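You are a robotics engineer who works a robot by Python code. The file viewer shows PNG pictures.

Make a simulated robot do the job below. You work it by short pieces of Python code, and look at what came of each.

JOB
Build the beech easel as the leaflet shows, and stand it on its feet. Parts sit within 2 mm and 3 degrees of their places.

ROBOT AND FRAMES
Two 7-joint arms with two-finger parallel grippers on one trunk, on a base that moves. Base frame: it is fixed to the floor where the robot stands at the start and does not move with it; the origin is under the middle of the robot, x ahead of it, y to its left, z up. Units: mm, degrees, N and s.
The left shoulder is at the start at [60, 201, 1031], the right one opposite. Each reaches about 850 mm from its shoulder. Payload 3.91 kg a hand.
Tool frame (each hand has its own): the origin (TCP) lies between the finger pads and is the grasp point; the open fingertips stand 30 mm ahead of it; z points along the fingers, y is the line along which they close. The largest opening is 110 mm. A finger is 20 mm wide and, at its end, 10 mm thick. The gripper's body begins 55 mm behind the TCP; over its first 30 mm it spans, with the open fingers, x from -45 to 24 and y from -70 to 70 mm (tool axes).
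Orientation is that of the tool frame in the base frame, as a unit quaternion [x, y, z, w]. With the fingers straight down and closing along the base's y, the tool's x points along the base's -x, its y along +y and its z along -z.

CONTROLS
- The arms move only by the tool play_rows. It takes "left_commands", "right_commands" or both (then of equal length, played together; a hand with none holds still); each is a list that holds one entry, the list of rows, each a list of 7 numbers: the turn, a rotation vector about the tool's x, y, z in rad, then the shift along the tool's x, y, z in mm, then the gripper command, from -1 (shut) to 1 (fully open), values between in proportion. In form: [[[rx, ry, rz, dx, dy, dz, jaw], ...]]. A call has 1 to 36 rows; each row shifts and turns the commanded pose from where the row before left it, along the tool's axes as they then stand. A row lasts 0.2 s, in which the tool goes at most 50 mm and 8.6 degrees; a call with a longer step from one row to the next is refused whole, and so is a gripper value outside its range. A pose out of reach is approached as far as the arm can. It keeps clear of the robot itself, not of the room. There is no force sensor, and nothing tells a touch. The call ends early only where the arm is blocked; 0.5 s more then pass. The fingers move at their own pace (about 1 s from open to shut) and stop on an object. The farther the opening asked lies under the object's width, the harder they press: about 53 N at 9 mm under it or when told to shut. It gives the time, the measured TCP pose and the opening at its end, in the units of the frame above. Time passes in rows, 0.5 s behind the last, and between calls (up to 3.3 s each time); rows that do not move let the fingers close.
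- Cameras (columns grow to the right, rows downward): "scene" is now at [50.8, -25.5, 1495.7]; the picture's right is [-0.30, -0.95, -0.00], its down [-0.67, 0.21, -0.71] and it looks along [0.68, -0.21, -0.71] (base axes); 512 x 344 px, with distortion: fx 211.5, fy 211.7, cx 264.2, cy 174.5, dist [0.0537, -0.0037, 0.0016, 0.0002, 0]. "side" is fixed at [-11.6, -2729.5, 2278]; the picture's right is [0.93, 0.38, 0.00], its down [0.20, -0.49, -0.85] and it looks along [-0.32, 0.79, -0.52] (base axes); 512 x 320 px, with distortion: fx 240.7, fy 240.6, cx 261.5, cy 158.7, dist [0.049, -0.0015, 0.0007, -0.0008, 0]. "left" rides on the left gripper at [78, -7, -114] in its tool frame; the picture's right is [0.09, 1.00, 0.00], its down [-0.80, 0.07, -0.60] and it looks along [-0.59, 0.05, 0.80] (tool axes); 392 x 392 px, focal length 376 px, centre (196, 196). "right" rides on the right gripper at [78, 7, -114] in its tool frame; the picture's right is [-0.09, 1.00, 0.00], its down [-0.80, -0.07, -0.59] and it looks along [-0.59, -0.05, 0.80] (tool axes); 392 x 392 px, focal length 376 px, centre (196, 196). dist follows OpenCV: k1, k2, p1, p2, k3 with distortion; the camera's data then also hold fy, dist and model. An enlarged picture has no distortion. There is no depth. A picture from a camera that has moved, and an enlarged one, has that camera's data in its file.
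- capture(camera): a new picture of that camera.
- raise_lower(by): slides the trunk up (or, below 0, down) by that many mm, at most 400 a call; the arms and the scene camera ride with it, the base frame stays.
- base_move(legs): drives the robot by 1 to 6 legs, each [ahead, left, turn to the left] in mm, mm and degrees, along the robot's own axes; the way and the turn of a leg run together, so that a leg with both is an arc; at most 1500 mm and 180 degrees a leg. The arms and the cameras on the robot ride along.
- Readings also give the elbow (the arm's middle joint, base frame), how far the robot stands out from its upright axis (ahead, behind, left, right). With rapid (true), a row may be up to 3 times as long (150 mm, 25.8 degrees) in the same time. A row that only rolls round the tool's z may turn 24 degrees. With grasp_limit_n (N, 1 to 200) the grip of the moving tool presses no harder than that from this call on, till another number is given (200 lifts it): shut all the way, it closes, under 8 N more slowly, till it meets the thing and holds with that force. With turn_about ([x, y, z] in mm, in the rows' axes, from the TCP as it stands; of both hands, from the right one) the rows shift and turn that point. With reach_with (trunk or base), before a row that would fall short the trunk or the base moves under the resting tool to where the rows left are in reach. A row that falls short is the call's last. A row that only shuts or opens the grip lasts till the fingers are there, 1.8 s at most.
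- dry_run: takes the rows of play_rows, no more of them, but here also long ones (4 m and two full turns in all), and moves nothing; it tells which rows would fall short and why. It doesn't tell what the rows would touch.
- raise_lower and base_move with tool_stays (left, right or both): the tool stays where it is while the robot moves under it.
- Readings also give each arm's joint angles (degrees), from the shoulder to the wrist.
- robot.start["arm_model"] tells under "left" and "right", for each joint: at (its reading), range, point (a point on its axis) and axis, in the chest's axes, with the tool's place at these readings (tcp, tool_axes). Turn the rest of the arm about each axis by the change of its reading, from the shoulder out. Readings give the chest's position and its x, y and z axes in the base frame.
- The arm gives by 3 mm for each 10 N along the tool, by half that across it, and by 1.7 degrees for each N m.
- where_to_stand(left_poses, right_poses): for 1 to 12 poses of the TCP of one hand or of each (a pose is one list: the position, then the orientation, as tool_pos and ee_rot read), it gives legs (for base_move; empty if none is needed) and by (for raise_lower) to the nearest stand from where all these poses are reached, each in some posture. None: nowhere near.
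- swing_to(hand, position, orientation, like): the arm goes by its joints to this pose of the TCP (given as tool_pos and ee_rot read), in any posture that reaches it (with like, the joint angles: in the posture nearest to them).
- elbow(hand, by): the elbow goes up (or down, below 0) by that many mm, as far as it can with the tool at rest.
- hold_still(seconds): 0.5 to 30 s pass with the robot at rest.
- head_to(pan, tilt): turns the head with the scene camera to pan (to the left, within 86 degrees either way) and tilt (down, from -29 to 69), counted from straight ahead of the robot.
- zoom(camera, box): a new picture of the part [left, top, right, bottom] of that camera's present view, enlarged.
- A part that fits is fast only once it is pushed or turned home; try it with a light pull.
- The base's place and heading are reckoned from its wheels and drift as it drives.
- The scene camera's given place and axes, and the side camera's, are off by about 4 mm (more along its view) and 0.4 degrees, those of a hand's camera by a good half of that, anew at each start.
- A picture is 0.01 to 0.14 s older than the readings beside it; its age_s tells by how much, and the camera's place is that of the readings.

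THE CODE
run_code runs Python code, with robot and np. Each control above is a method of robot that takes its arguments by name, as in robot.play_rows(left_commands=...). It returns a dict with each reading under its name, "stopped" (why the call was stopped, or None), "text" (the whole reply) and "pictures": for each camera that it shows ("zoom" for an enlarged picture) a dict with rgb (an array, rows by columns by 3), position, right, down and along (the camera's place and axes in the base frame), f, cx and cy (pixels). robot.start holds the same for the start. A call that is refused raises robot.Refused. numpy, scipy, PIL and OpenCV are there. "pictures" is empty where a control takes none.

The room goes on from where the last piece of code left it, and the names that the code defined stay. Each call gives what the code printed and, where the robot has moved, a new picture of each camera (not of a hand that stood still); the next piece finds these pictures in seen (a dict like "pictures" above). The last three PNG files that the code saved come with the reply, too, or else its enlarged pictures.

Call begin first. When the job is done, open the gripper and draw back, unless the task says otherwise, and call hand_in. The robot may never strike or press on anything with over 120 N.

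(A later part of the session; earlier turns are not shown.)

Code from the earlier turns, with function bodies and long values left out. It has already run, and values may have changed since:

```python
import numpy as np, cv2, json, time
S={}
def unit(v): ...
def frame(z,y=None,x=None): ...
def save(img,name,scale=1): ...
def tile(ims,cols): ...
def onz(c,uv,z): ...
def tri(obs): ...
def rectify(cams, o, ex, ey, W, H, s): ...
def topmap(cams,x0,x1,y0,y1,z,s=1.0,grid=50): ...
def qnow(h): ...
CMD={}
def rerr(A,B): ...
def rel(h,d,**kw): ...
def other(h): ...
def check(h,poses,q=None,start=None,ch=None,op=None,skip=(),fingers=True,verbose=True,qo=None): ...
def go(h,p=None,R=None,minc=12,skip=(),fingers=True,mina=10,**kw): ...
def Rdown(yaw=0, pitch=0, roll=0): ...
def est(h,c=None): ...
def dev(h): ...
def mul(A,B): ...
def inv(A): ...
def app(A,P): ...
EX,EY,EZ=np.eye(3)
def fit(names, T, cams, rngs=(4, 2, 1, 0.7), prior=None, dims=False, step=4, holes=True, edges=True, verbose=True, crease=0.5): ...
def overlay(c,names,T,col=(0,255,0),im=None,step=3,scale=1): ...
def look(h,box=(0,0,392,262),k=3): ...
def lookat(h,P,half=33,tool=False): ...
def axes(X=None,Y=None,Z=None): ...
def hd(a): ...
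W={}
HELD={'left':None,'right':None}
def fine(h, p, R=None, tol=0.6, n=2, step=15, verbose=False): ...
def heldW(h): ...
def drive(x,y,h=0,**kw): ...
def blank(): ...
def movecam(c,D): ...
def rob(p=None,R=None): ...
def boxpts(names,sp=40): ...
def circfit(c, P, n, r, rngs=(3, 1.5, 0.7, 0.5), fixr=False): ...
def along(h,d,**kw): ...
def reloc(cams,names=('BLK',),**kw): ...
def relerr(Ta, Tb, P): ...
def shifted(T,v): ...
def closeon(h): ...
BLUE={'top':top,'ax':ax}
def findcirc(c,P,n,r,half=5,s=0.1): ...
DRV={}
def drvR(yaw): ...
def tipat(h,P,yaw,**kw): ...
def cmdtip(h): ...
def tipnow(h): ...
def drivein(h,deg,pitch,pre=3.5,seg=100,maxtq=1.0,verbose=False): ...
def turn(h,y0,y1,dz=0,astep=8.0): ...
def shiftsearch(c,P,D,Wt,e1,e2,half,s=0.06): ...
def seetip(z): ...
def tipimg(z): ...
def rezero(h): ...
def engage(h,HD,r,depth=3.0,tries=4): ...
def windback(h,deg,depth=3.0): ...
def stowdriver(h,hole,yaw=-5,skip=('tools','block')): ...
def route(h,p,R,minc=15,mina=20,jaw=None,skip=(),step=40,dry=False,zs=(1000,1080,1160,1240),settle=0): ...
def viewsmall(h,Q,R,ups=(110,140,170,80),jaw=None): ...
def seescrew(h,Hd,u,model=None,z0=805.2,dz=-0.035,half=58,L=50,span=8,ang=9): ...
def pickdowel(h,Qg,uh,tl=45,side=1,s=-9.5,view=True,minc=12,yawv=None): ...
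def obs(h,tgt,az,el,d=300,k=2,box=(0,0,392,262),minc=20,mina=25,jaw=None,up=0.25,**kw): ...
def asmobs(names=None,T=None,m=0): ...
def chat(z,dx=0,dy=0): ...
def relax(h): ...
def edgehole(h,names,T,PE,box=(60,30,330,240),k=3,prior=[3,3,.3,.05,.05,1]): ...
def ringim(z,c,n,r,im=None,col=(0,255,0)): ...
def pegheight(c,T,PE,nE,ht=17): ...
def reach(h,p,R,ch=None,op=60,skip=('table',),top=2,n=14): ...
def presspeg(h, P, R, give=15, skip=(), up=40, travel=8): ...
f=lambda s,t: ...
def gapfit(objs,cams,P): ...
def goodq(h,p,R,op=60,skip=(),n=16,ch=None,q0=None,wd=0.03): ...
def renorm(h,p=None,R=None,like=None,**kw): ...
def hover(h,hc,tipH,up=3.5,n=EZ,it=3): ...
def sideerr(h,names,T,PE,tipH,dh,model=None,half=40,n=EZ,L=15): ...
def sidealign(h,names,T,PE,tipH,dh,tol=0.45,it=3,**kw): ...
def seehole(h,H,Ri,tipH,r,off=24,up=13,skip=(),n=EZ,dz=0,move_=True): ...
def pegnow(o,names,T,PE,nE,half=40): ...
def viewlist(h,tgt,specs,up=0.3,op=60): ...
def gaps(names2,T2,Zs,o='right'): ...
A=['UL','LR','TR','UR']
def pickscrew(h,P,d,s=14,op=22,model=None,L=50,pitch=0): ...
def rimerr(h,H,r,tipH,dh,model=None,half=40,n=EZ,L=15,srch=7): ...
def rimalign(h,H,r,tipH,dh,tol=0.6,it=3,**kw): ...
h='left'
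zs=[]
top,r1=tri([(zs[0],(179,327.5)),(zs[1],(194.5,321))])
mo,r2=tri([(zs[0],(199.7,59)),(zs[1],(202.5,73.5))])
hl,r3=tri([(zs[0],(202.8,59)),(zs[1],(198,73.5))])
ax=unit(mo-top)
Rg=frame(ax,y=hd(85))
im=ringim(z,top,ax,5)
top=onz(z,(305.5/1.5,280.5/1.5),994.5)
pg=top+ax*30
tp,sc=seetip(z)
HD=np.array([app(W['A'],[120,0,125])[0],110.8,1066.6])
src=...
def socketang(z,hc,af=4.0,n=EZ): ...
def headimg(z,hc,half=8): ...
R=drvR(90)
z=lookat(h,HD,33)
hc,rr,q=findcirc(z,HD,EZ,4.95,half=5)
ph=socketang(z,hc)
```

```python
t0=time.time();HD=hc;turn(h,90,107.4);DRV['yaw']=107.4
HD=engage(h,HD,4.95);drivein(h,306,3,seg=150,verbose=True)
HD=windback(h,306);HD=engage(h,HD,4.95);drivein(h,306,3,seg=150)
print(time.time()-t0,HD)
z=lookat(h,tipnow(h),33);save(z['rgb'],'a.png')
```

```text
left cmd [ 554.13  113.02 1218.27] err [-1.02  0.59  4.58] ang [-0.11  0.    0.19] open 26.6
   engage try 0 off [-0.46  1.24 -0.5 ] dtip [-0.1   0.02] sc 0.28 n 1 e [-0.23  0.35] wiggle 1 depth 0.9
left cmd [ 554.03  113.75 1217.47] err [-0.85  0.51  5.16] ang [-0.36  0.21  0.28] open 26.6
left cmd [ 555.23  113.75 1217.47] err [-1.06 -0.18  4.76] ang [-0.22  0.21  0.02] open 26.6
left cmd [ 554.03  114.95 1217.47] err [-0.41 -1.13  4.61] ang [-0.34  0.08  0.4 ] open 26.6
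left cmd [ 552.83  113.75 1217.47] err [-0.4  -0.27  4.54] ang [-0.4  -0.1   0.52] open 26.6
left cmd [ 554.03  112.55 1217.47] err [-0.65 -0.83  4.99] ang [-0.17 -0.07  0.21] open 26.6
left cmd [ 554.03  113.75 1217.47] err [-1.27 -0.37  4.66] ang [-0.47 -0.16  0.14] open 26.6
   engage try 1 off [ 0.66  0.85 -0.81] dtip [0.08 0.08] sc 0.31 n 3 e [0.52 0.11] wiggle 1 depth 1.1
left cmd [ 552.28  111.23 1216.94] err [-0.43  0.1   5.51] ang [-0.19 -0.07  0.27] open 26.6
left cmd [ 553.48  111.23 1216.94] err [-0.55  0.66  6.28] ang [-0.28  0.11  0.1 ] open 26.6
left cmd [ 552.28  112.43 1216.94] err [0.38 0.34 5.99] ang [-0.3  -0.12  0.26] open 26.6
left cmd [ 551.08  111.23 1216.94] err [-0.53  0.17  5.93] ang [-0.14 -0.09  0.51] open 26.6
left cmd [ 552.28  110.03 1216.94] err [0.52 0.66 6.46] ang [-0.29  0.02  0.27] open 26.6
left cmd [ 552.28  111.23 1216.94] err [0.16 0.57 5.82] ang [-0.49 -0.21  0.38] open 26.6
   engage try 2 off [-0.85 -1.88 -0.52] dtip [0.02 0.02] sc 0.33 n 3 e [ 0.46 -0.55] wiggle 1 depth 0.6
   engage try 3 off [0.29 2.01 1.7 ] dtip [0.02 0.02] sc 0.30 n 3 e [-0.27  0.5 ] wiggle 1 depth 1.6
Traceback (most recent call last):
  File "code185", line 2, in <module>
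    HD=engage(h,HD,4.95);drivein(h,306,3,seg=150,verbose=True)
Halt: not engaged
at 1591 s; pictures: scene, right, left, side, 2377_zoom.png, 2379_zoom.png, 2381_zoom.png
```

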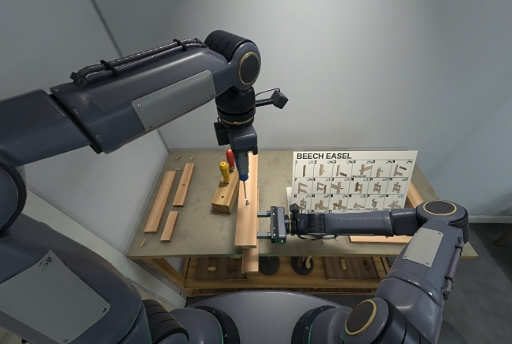

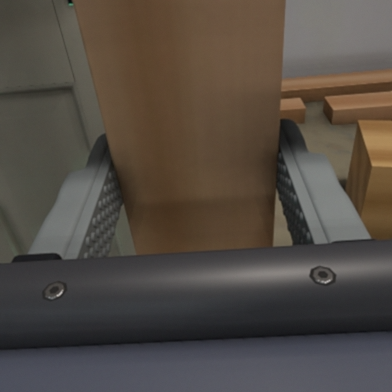

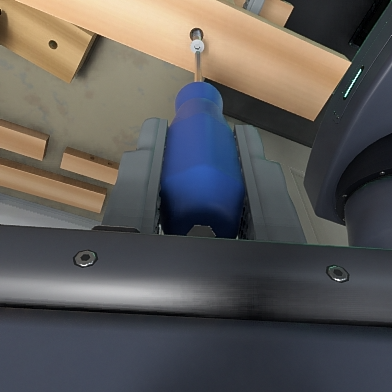

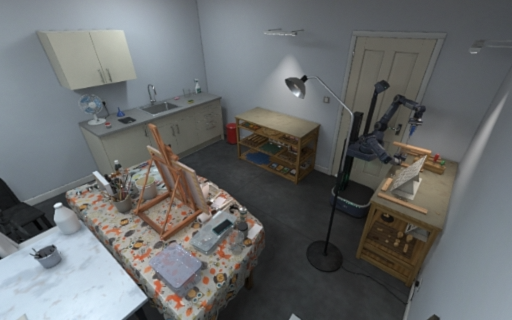

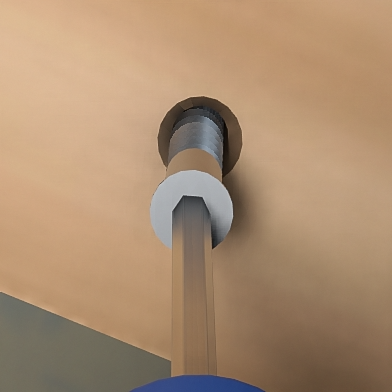

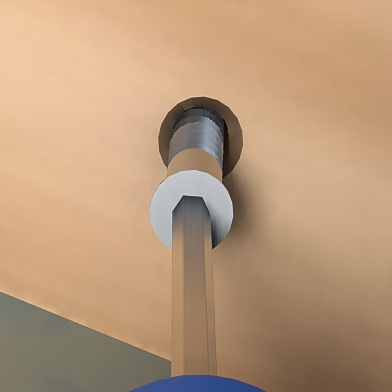

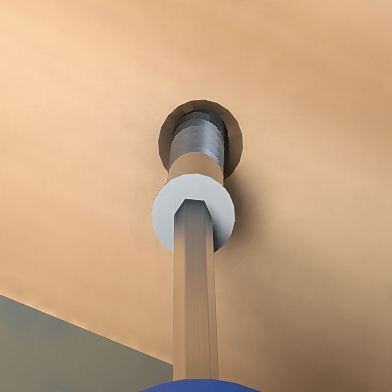

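```python
rezero(h);z=lookat(h,HD,33);hc,rr,q=findcirc(z,HD,EZ,4.95,half=5);print(hc,q,socketang(z,hc));h1,r1,q1=circfit(z,hc,EZ,4.95,(0.5,0.3));print('free radius',r1,q1)
cs_,r2,q2=findcirc(z,np.array([hc[0],hc[1],1040.4]),EZ,5.35,half=3);print('csk',cs_,q2)
y=DRV['yaw'];tipat(h,HD+[-22,0,12],y,step=10);tipat(h,np.array([HD[0]-22,HD[1],1046]),y,step=10,settle=2);rezero(h)
L=[]
for i in range(9):
    rel(h,[0,0,-1.2],quiet=True,settle=1);L.append((cmdtip(h)[2],tipnow(h)[2]))
    if dev(h)[0][2]>3.5:break
print(np.array(L).T);rel(h,[0,0,45],step=10,quiet=True)
save(headimg(z,hc),'a.png')
```

```text
[ 551.43  112.27 1066.6 ] 0.9375 (np.float64(16.442830284913157), np.float64(0.29479871712501965), np.float64(0.18120514929845855))
free radius 4.967094696735664 0.9375
csk [ 552.18  111.19 1040.4 ] 0.8125
[[1044.02 1042.82 1041.62 1040.42 1039.22 1038.02]
 [1044.66 1043.6  1042.23 1041.82 1041.6  1041.79]]
at 1598 s; pictures: scene, right, left, side, a.png
```

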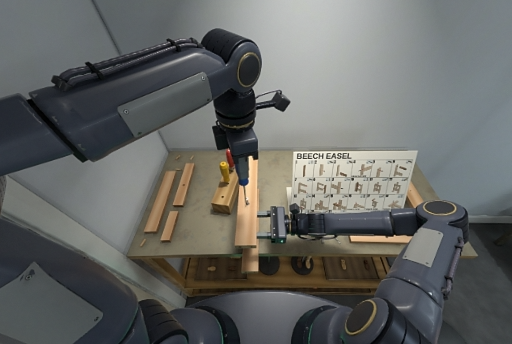

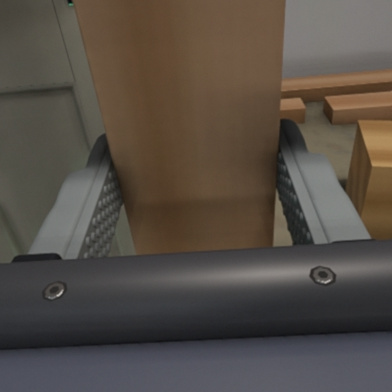

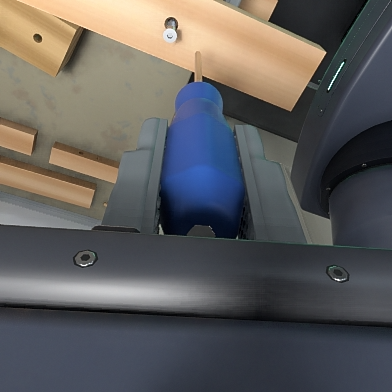

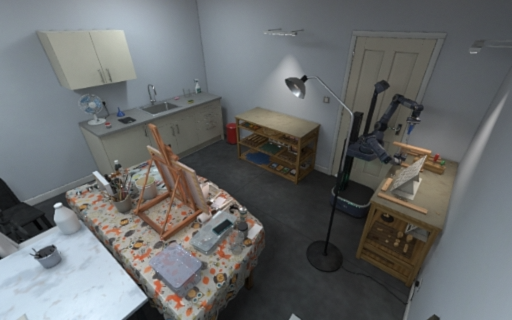

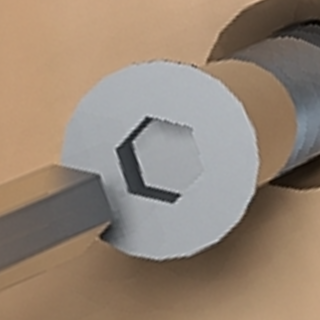

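```python
DRV['tip']=DRV['tip']+[-0.23,0,0.8];DRV['ax']=unit(DRV['tip']);ZS=1040.9;HD=np.array([hc[0],hc[1],ZS+26.5])
tipat(h,HD+[0,0,10],DRV['yaw'],step=10)
t0=time.time()
HD=engage(h,HD,4.95,tries=2);drivein(h,306,3,seg=150,verbose=True)
HD=windback(h,306);HD=engage(h,HD,4.95,tries=2);drivein(h,306,3,seg=150)
print(time.time()-t0,HD)
z=lookat(h,tipnow(h),33);save(z['rgb'],'a.png')
```

```text
engage try 0 off [-0.71  0.37 -0.42] dtip [0.26 0.08] sc 0.29 n 1 e [-0.07  0.17] wiggle 0 depth 2.1
    yaw -42.599999999999994 tipz 1064.6 give 4.1 twist 0.78 other -0.12
    yaw -192.6 tipz 1062.7 give 3.4 twist 0.80 other -0.19
    yaw -198.6 tipz 1063.0 give 3.8 twist 0.76 other -0.21
  turned 306 sank 2.4 tip [ 551.23  111.57 1062.95] give 3.8 twist 0.76 other -0.21 J7 -137.3
   engage try 0 off [ 2.51 -0.31  1.39] dtip [-0.04  0.02] sc 0.30 n 2 e [-0.43  0.1 ] wiggle 0 depth 3.6
  turned 306 sank 3.2 tip [ 553.    110.6  1059.74] give 3.8 twist 1.30 other -0.20 J7 -136.1
107.30408215522766 [ 553.85  111.5  1065.95]
at 1622 s; pictures: scene, right, left, side, a.png
```

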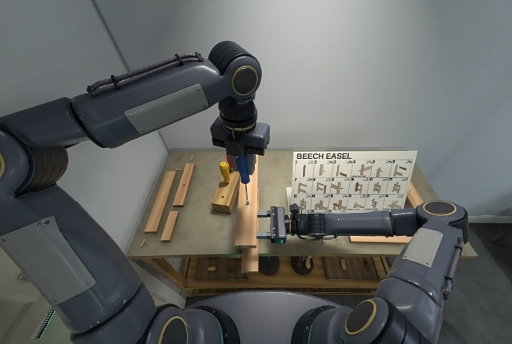

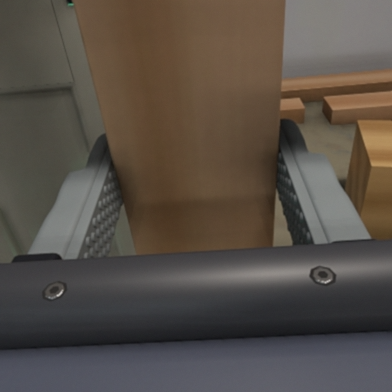

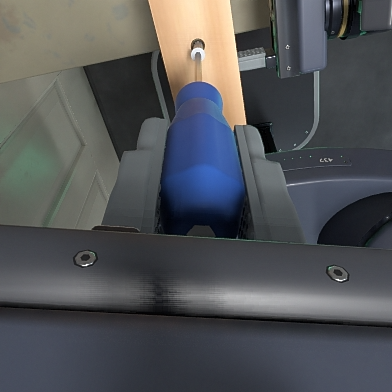

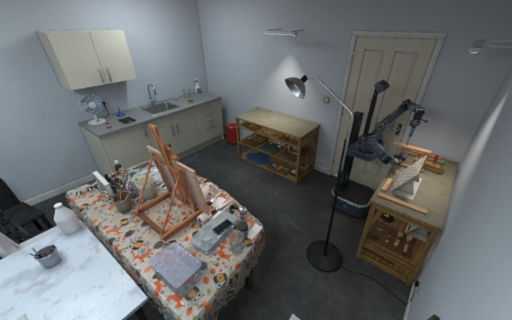

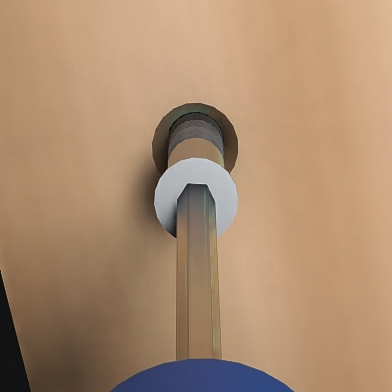

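```python
src='''
def strokes(h,n,r=4.95,pitch=3,ymax=118,floor=3.0,maxtq=1.7,deg=306,sym=60,back=6,depth=3.0):
    for i in range(n):
        k=np.floor((ymax-back-DRV['yaw'])/sym);HD=windback(h,k*sym+back,depth);HD=engage(h,HD,r,depth,tries=3)
        left=tipnow(h)[2]+depth-ZS;d=min(deg,np.floor((left-floor)/pitch*360))
        if d<30: print('near the end: head',left);return HD
        drivein(h,d,pitch,seg=153,maxtq=maxtq);print('  head above face %.1f'%(tipnow(h)[2]+depth-ZS),'yaw %.0f'%DRV['yaw'],'open',S[h+'_opening'])
        if d<deg: return HD
    return HD
'''
open('/workdir/lib49.py','w').write(src);exec(src)
t0=time.time();HD=strokes(h,4);print(time.time()-t0)
z=lookat(h,tipnow(h),33);save(z['rgb'],'a.png')
```

```text
engage try 0 off [ 0.38 -0.77 -0.46] dtip [0.08 0.02] sc 0.32 n 1 e [0.15 0.13] wiggle 0 depth 3.1
  turned 306 sank 2.3 tip [ 553.21  110.98 1057.54] give 4.0 twist 0.86 other -0.32 J7 -135.1
  head above face 19.6 yaw -197 open 26.6
   engage try 0 off [-0.64 -0.32 -0.71] dtip [0.08 0.02] sc 0.32 n 0 e [-0.17 -0.02] wiggle 0 depth 3.2
  turned 306 sank 2.8 tip [ 553.23  111.03 1054.77] give 3.5 twist 1.26 other -0.37 J7 -134.5
  head above face 16.9 yaw -196 open 26.6
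   engage try 0 off [-0.39  1.86  0.37] dtip [ 0.02 -0.04] sc 0.30 n 0 e [-0.41  0.13] wiggle 1 depth 2.3
  turned 306 sank 3.3 tip [ 552.05  110.79 1052.4 ] give 3.5 twist 1.20 other -0.44 J7 -133.5
  head above face 14.5 yaw -194 open 26.6
   engage try 0 off [ 0.68 -2.19  0.36] dtip [0.08 0.02] sc 0.35 n 3 e [0.11 0.31] wiggle 0 depth 3.1
left cmd [ 555.21  109.86 1206.36] err [-1.36  2.26  3.89] ang [-0.34  0.56  0.16] open 26.6
  turned 306 sank 2.3 tip [ 552.67  111.42 1050.3 ] give 4.1 twist 1.69 other -0.56 J7 -131.6
  head above face 12.4 yaw -193 open 26.6
206.92113709449768
at 1681 s; pictures: scene, right, left, side, a.png
```

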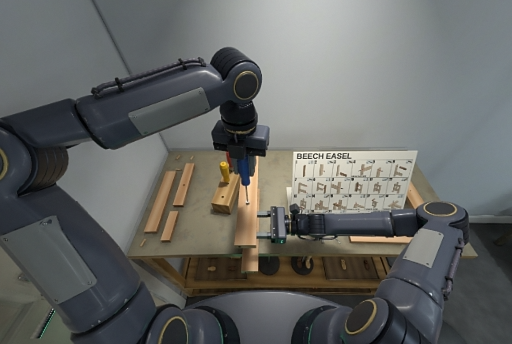

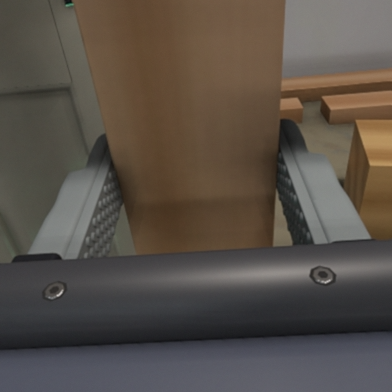

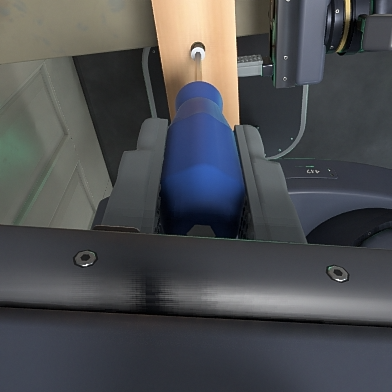

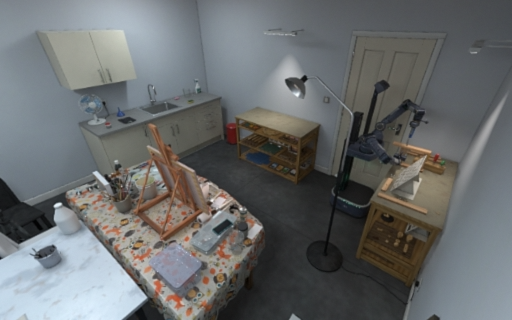

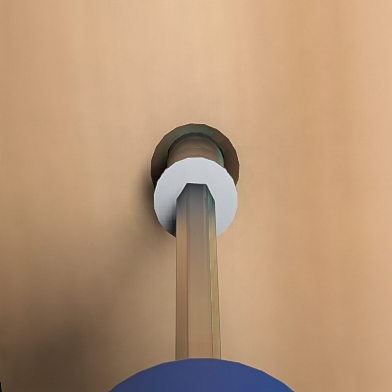

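```python
t0=time.time();HD=strokes(h,4,ymax=130);print(time.time()-t0,qnow(h))
z=lookat(h,tipnow(h),33);save(z['rgb'],'a.png',1.5)
```

```text
engage try 0 off [0.32 1.25 0.52] dtip [ 0.14 -0.1 ] sc 0.34 n 0 e [ 0.03 -0.05] wiggle 0 depth 2.8
  turned 306 sank 2.9 tip [ 552.65  111.67 1047.87] give 3.5 twist 2.06 other -0.53 J7 -129.8
  head above face 10.0 yaw -192 open 26.6
   engage try 0 off [-1.11  0.66 -0.12] dtip [0.08 0.08] sc 0.31 n 3 e [-0.6  -0.05] wiggle 0 depth 3.3
  turned 306 sank 2.8 tip [ 552.86  111.98 1044.93] give 3.4 twist 1.91 other -0.58 J7 -128.0
  head above face 7.0 yaw -189 open 26.6
   engage try 0 off [ 0.32 -0.13  0.1 ] dtip [ 0.14 -0.04] sc 0.33 n 1 e [ 0.01 -0.21] wiggle 0 depth 2.8
  turned 306 sank 2.9 tip [ 553.17  112.54 1042.31] give 3.4 twist 2.09 other -0.75 J7 -126.4
  head above face 4.4 yaw -188 open 26.6
   engage try 0 off [-0.6   1.02  1.07] dtip [0.14 0.02] sc 0.34 n 0 e [ 0.35 -0.28] wiggle 0 depth 2.8
  turned 193.0 sank 2.2 tip [ 551.68  112.5  1040.81] give 3.5 twist 2.04 other -0.79 J7 -20.0
  head above face 2.9 yaw -72 open 26.6
194.24117970466614 [ -7.2  22.1  38.4  90.4 -26.9  87.2 -20. ]
at 1737 s; pictures: scene, right, left, side, a.png
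```

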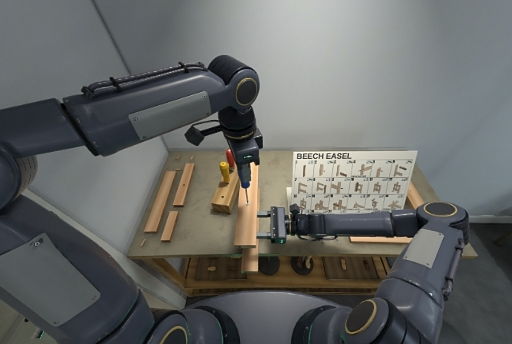

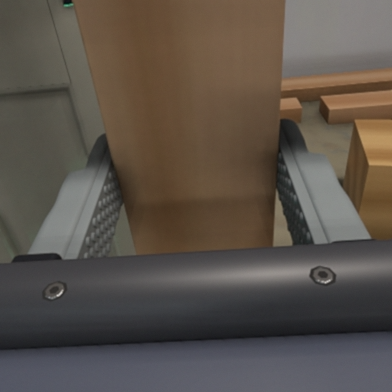

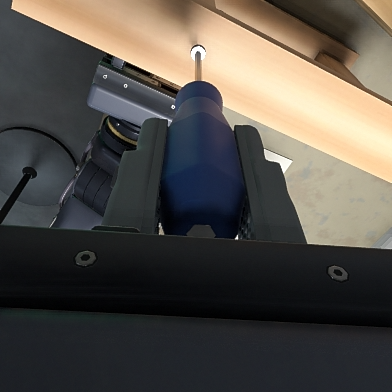

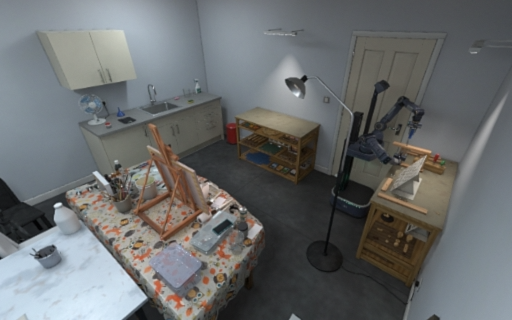

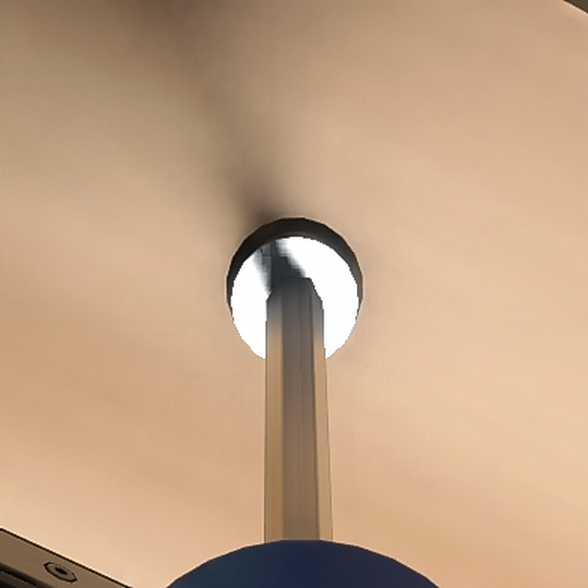

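```python
src='''
def finish(h,deg=306,pitch=3,seg=20,dtw=1.3,dop=0.5,pre=3.5,fast=0,dother=1.0):
    y=DRV['yaw'];rel(h,[0,0,dev(h)[0][2]-pre],quiet=True);done=0;o0=S[h+'_opening'];tw=[];ot=[];out=[]
    while done<deg-1e-6:
        s=min(fast if (fast and done==0) else seg,deg-done);turn(h,y,y-s,dz=-pitch*s/360+min(0,dev(h)[0][2]-pre)*0.7,astep=15 if s>30 else 5);y-=s;done+=s;DRV['yaw']=y
        e,a=dev(h);ao=dev(other(h))[1];tw.append(a[2]);ot.append(ao[2]);out.append('%d: z%.1f tw%.2f o%.2f j%.1f'%(done,tipnow(h)[2],a[2],ao[2],S[h+'_opening']))
        if len(tw)>2 and (a[2]>np.median(tw[:-1])+dtw or S[h+'_opening']>o0+dop or ao[2]<np.median(ot[:-1])-dother): print(' | '.join(out));print('TIGHT');return True
    print(' | '.join(out));return False
'''
open('/workdir/lib50.py','w').write(src);exec(src)
HD=windback(h,186);HD=engage(h,HD,4.95,tries=3)
ok=finish(h,306,fast=150)
z=lookat(h,tipnow(h),33);save(z['rgb'],'a.png',1.5)
```

```text
engage try 0 off [-0.67 -1.04  0.36] dtip [0.08 0.08] sc 0.32 n 1 e [-0.08  0.2 ] wiggle 0 depth 2.1
150: z1040.2 tw2.01 o-0.97 j26.6 | 170: z1039.9 tw2.32 o-1.05 j26.6 | 190: z1039.8 tw1.94 o-1.04 j26.6 | 210: z1039.9 tw2.49 o-1.11 j26.6 | 230: z1039.5 tw2.00 o-1.06 j26.6 | 250: z1039.0 tw2.10 o-1.17 j26.6 | 270: z1039.5 tw2.21 o-1.20 j26.6 | 290: z1039.4 tw2.13 o-1.18 j26.6 | 306: z1038.8 tw2.16 o-1.07 j26.6
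at 1756 s; pictures: scene, right, left, side, a.png
```

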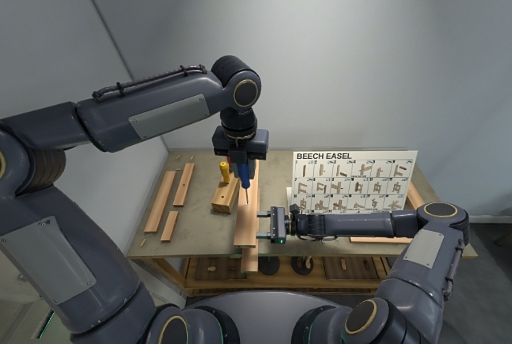

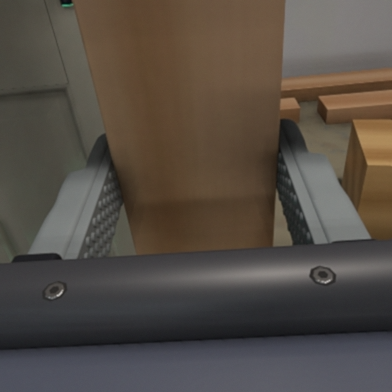

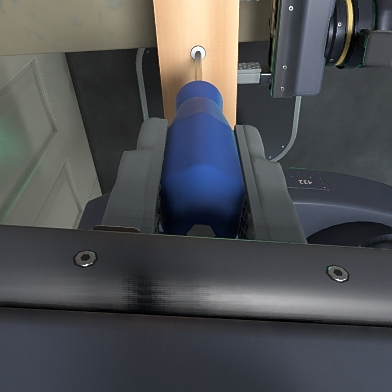

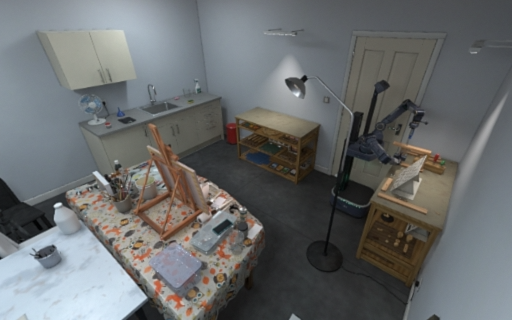

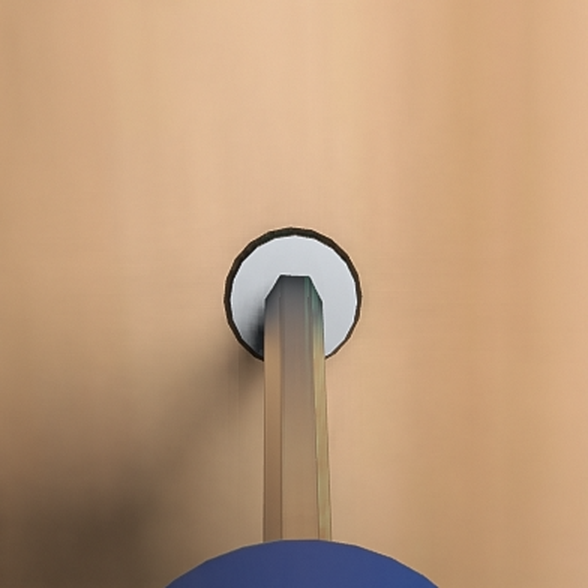

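```python
HD=windback(h,306);HD=engage(h,HD,4.95,tries=3)
ok=finish(h,300,seg=15,dtw=1.0,dother=0.8)
z=lookat(h,tipnow(h),33);save(z['rgb'],'a.png',1.5)
```

```text
engage try 0 off [ 0.06 -0.07  1.16] dtip [ 0.2  -0.04] sc 0.35 n 0 e [0.08 0.38] wiggle 0 depth 3.4
15: z1038.2 tw2.17 o-0.72 j26.6 | 30: z1037.8 tw2.14 o-0.73 j26.6 | 45: z1037.9 tw2.13 o-0.81 j26.6 | 60: z1038.0 tw2.43 o-0.85 j26.6 | 75: z1037.5 tw2.30 o-0.82 j26.6 | 90: z1037.6 tw2.19 o-0.83 j26.6 | 105: z1037.1 tw2.00 o-0.85 j26.6 | 120: z1037.3 tw2.52 o-1.14 j26.7 | 135: z1037.4 tw3.43 o-2.24 j26.9
TIGHT
at 1773 s; pictures: scene, right, left, side, a.png
```

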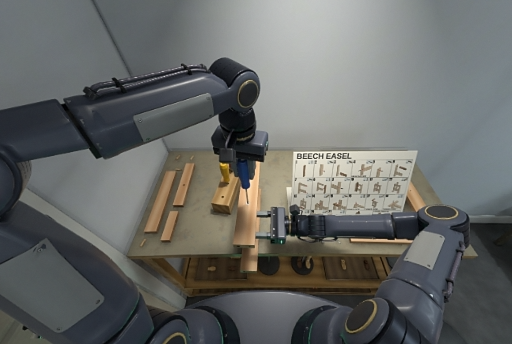

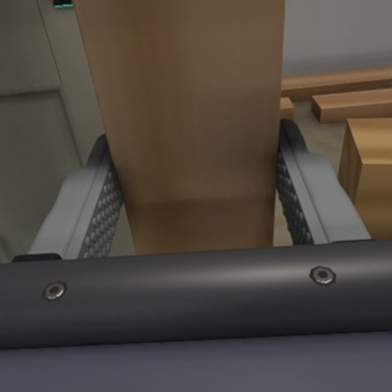

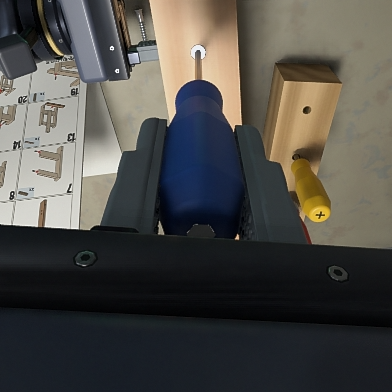

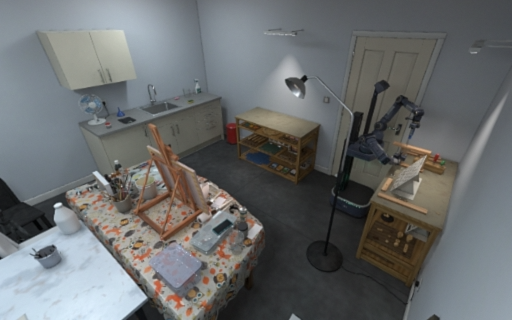

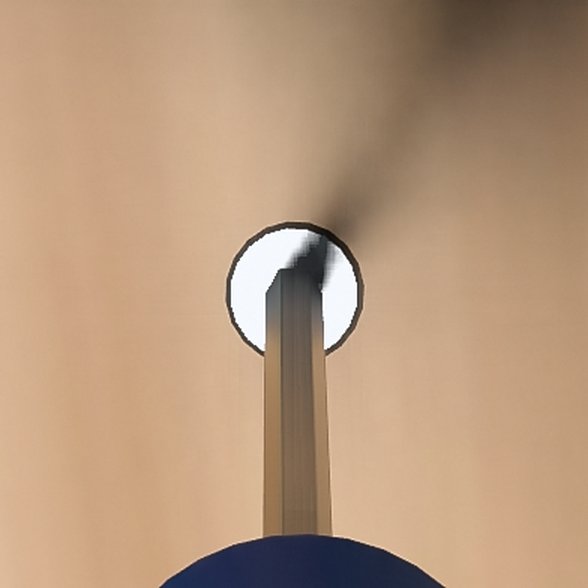

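```python
turn(h,DRV['yaw'],DRV['yaw']+8,astep=4);DRV['yaw']+=8;print(dev(h),dev('right'))
rel(h,[0,0,12],step=4,quiet=True);rel(h,[0,0,40],step=20,quiet=True)
go(h,[530,240,1250],drvR(-5),quiet=True);go(h,[600,255,1090],quiet=True,skip=('tools',),minc=8)
go(h,[680,232,1065],quiet=True,skip=('tools',),minc=8)
stowdriver(h,BLUE['hole']);HELD[h]=None
go(h,[600,330,1150],Rdown(0,0),quiet=True,skip=('tools',));blank()
```

```text
(array([-0.47,  1.  ,  3.92]), array([0.26, 0.38, 0.14])) (array([-0.8 ,  0.99, -0.1 ]), array([-0.08,  0.14, -0.4 ]))
block hole [691.2  227.65 871.  ] 0.875 [  2.28   0.68 -12.1 ]
(array([-1.44,  1.52,  0.41]), array([-0.07,  0.51, -0.06]))
bottom 10.5 1.4470152620692716 [690.65 229.11 808.27]
left opening 51.7
at 1792 s; pictures: scene, right, left, side
```

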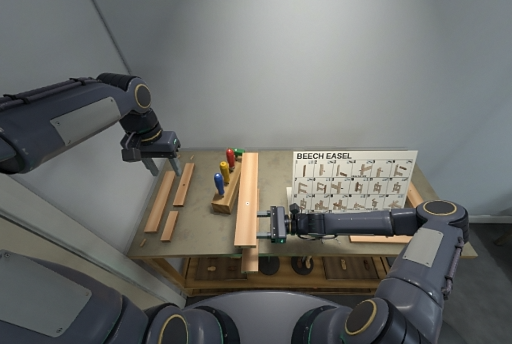

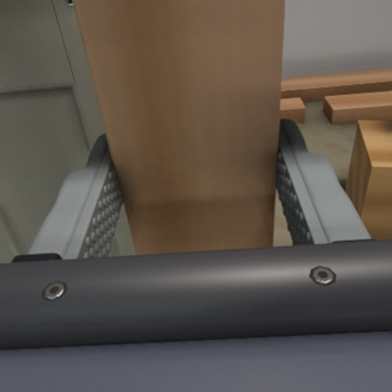

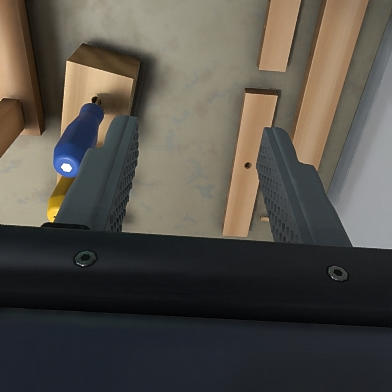

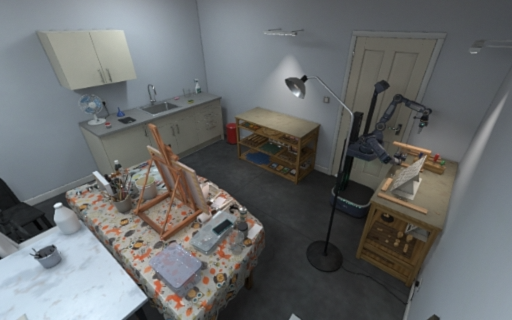

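```python
h='right';relax(h);asmobs([]);print(HELD[h][1],dev(h))
c0=look(h,(65,0,327,262),2)
p0,R0=CMD[h];Rp=frame(hd(50),x=EZ);pp=rob([400,-430,1270])
path=[(p0+[0,0,60],R0),(p0+[-20,0,330],R0),([540,-150,1290],frame(hd(75),x=EZ)),(pp,Rp)]
o=check(h,path,op=60,skip=('table',));print(app(mul((pp,Rp),HELD[h][1]),boxpts(A)).min(0),app(mul((pp,Rp),HELD[h][1]),boxpts(A)).max(0))
```

```text
(array([ -14.08, -110.67,   13.93]), array([[ 1.  , -0.  , -0.01],
       [ 0.01,  0.  ,  1.  ],
       [-0.  , -1.  ,  0.  ]])) (array([-0.46,  0.64,  0.22]), array([-0.19,  0.03, -0.06]))
chk [537.  97. 996.] ikerr 0.0 clear 37 block:held arm 158 [ 43.  74.  48. 118.  45.  29.  29.]
chk [ 517.   97. 1266.] ikerr 0.0 clear 41 block:held arm 137 [ 46.  31.  78. 119.  62.  38.  64.]
chk [ 540. -150. 1290.] ikerr 0.0 clear 73 leaf:held arm 174 [107.  24.  99. 109.  50.  72.  76.]
chk [ 566. -370. 1270.] ikerr 0.0 clear 66 leaf:held arm 279 [112.  32.  84.  88.  43.  76.  79.]
[ 472.   -528.41 1134.1 ] [ 769.34 -266.15 1376.  ]
at 1792 s; pictures: scene, right, side, 2615_zoom.png, 2616_zoom.png, 2617_zoom.png
```

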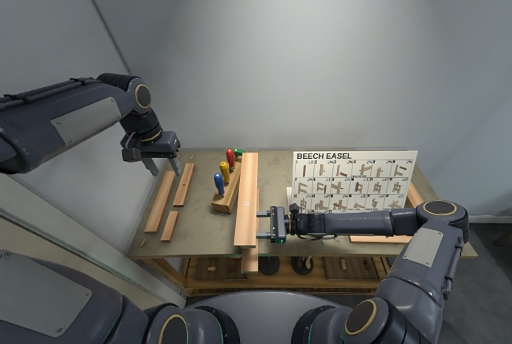

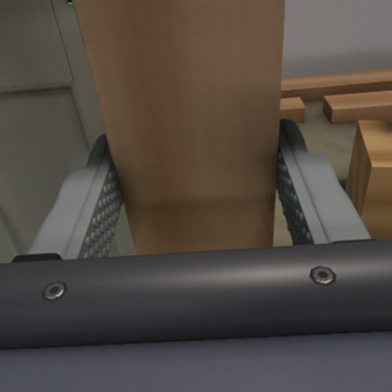

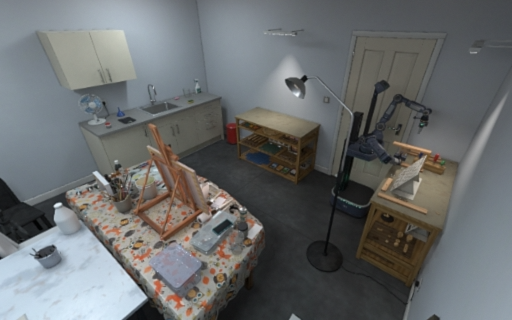

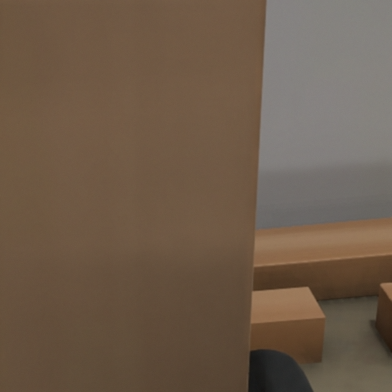

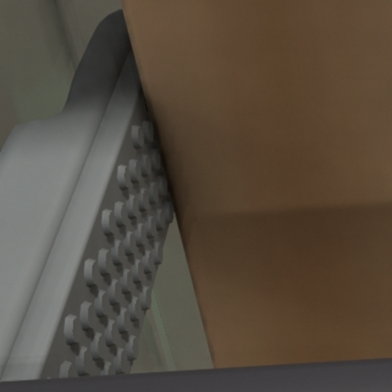

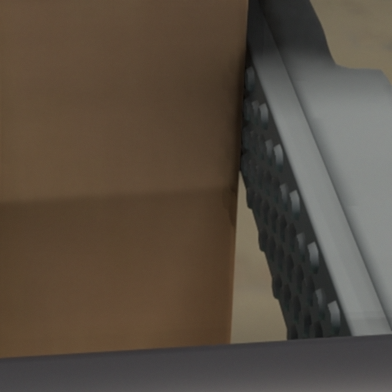

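```python
rel(h,[0,0,25],step=5,quiet=True,settle=3);print(dev(h),S['right_opening'])
c1=obs('left',[620,112,950],-95,38,470,k=2,jaw=100)
T0=heldW(h);T1=fit(A,T0,[c1],rngs=(5,2.5,1,.7),prior=[3,3,3,1.5,1.5,1.5]);print(relerr(T1,T0,[0,0,110]),rerr(T1[1],axes(X=EZ,Z=EX)))
save(overlay(c1,A,T1),'a.png',1.5)
```

```text
(array([-0.39,  2.17,  1.21]), array([0.12, 0.24, 0.07])) 59.4
fit ['UL', 'LR', 'TR', 'UR'] d [ 1.71  2.18 -1.4  -0.69 -0.05 -0.65] sd [0.05 0.13 0.1  0.03 0.03 0.04] n 762 med 0.25 inl 0.61 
(array([ 1.71,  2.87, -1.45]), array([-0.69, -0.05, -0.65])) [-0.49  0.34 -0.55]
at 1798 s; pictures: scene, right, left, side, a.png
```

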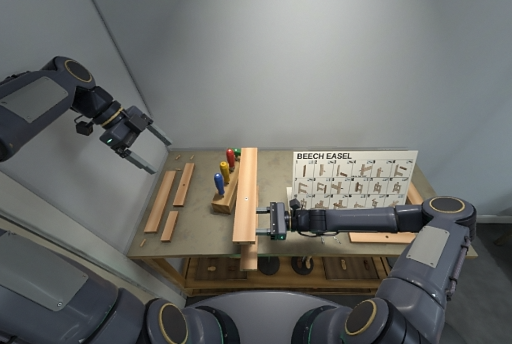

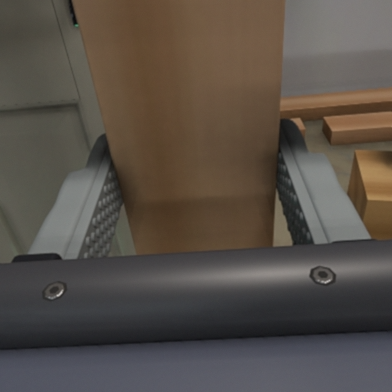

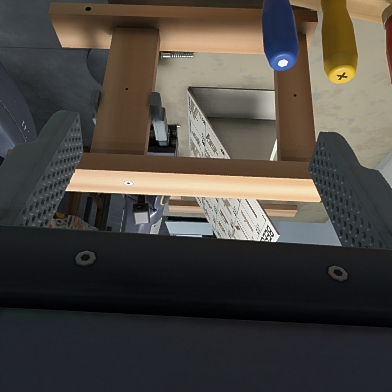

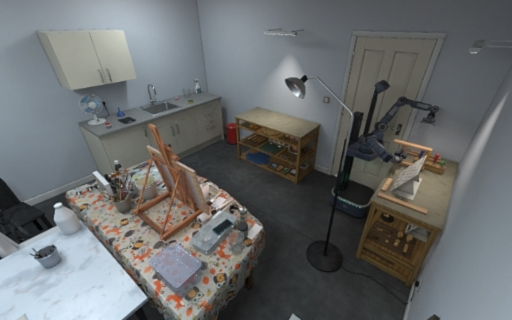

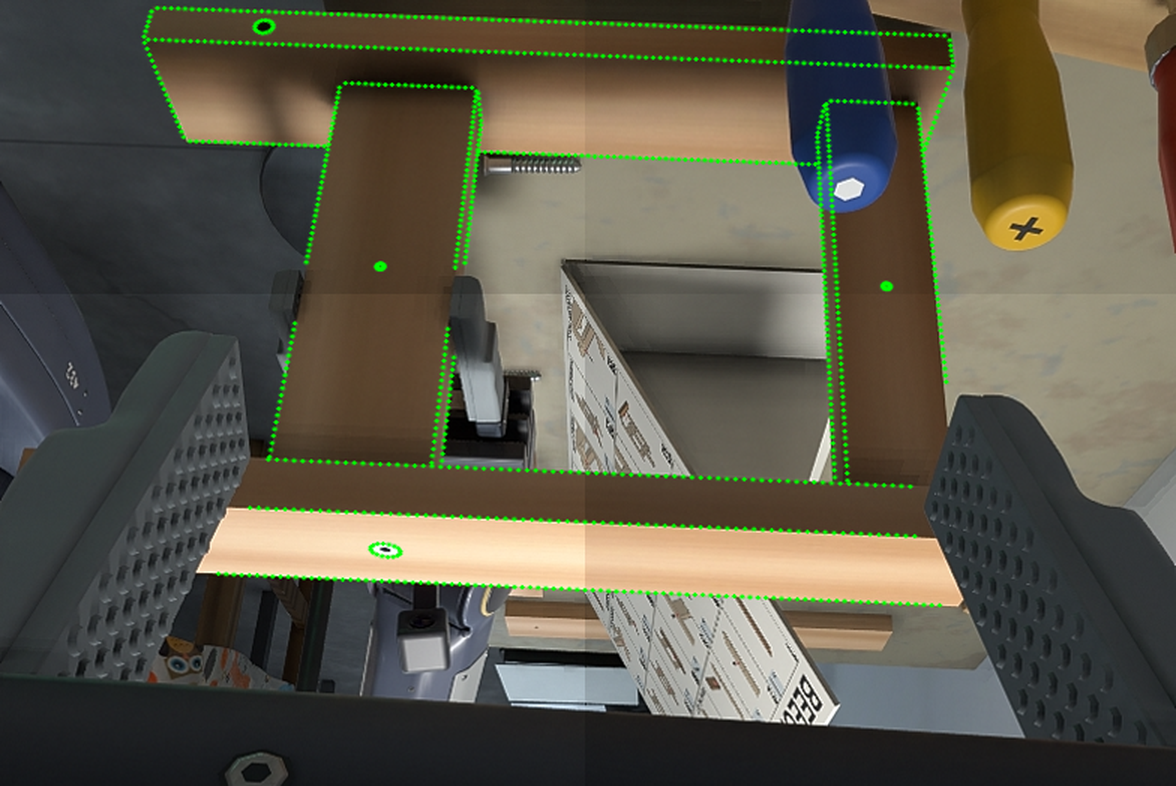

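```python
HELD[h]=(A,mul(inv(est(h)),shifted(T1,[-1,-1.5,1])))
go('left',[520,330,1200],Rdown(-30,15),quiet=True,jaw=60)
for p,R in path: go(h,p,R,quiet=True,step=25,minc=25)
renorm('left',rob([380,220,1230]),Rdown(0,10),like=[-25,-5,-25,105,-5,70,0])
drive(180,140,0)
c=obs('left',[760,300,820],-10,72,430,k=2,jaw=60)
D=reloc([c],('BLK',),span=12,ang=1.5,st=1.5);c=movecam(c,D)
c2=obs('left',[640,440,810],0,70,400,k=3);c3=obs('left',[860,450,810],10,55,420,k=3)
save(topmap([c3,c2],490,1030,280,560,815,0.5,20),'a.png');save(c2['rgb'],'b.png');save(c3['rgb'],'c.png');print(S['stands out'])
```

```text
jswing (117.28646227853505, 'leftwall:85') arm 279 zmin 1200
swing left err [ 0.61 -1.19  0.1 ] [ 0.32 -0.08 -0.18] J [-26.   -2.   -8.   98.6 -22.9  80.3  19.6] elbow [ 215.2   385.99 1432.  ]
base [180.33 144.27  -0.4 ] None [451.0, 287.0, 392.0, 643.0]
search -0.5 [0. 0. 0.]
fit ['BLK'] d [-0.19  0.46 -0.59 -0.03  0.    0.47] sd [0.11 0.07 0.46 0.05 0.05 0.03] n 126 med 0.12 inl 0.81 
reloc: turn 0.03 shift at landmark [ 0.39 -0.12  0.  ] base [180.69 143.71  -0.37]
[577.0, 287.0, 337.0, 643.0]
at 1819 s; pictures: scene, right, left, side, a.png, b.png, c.png
```

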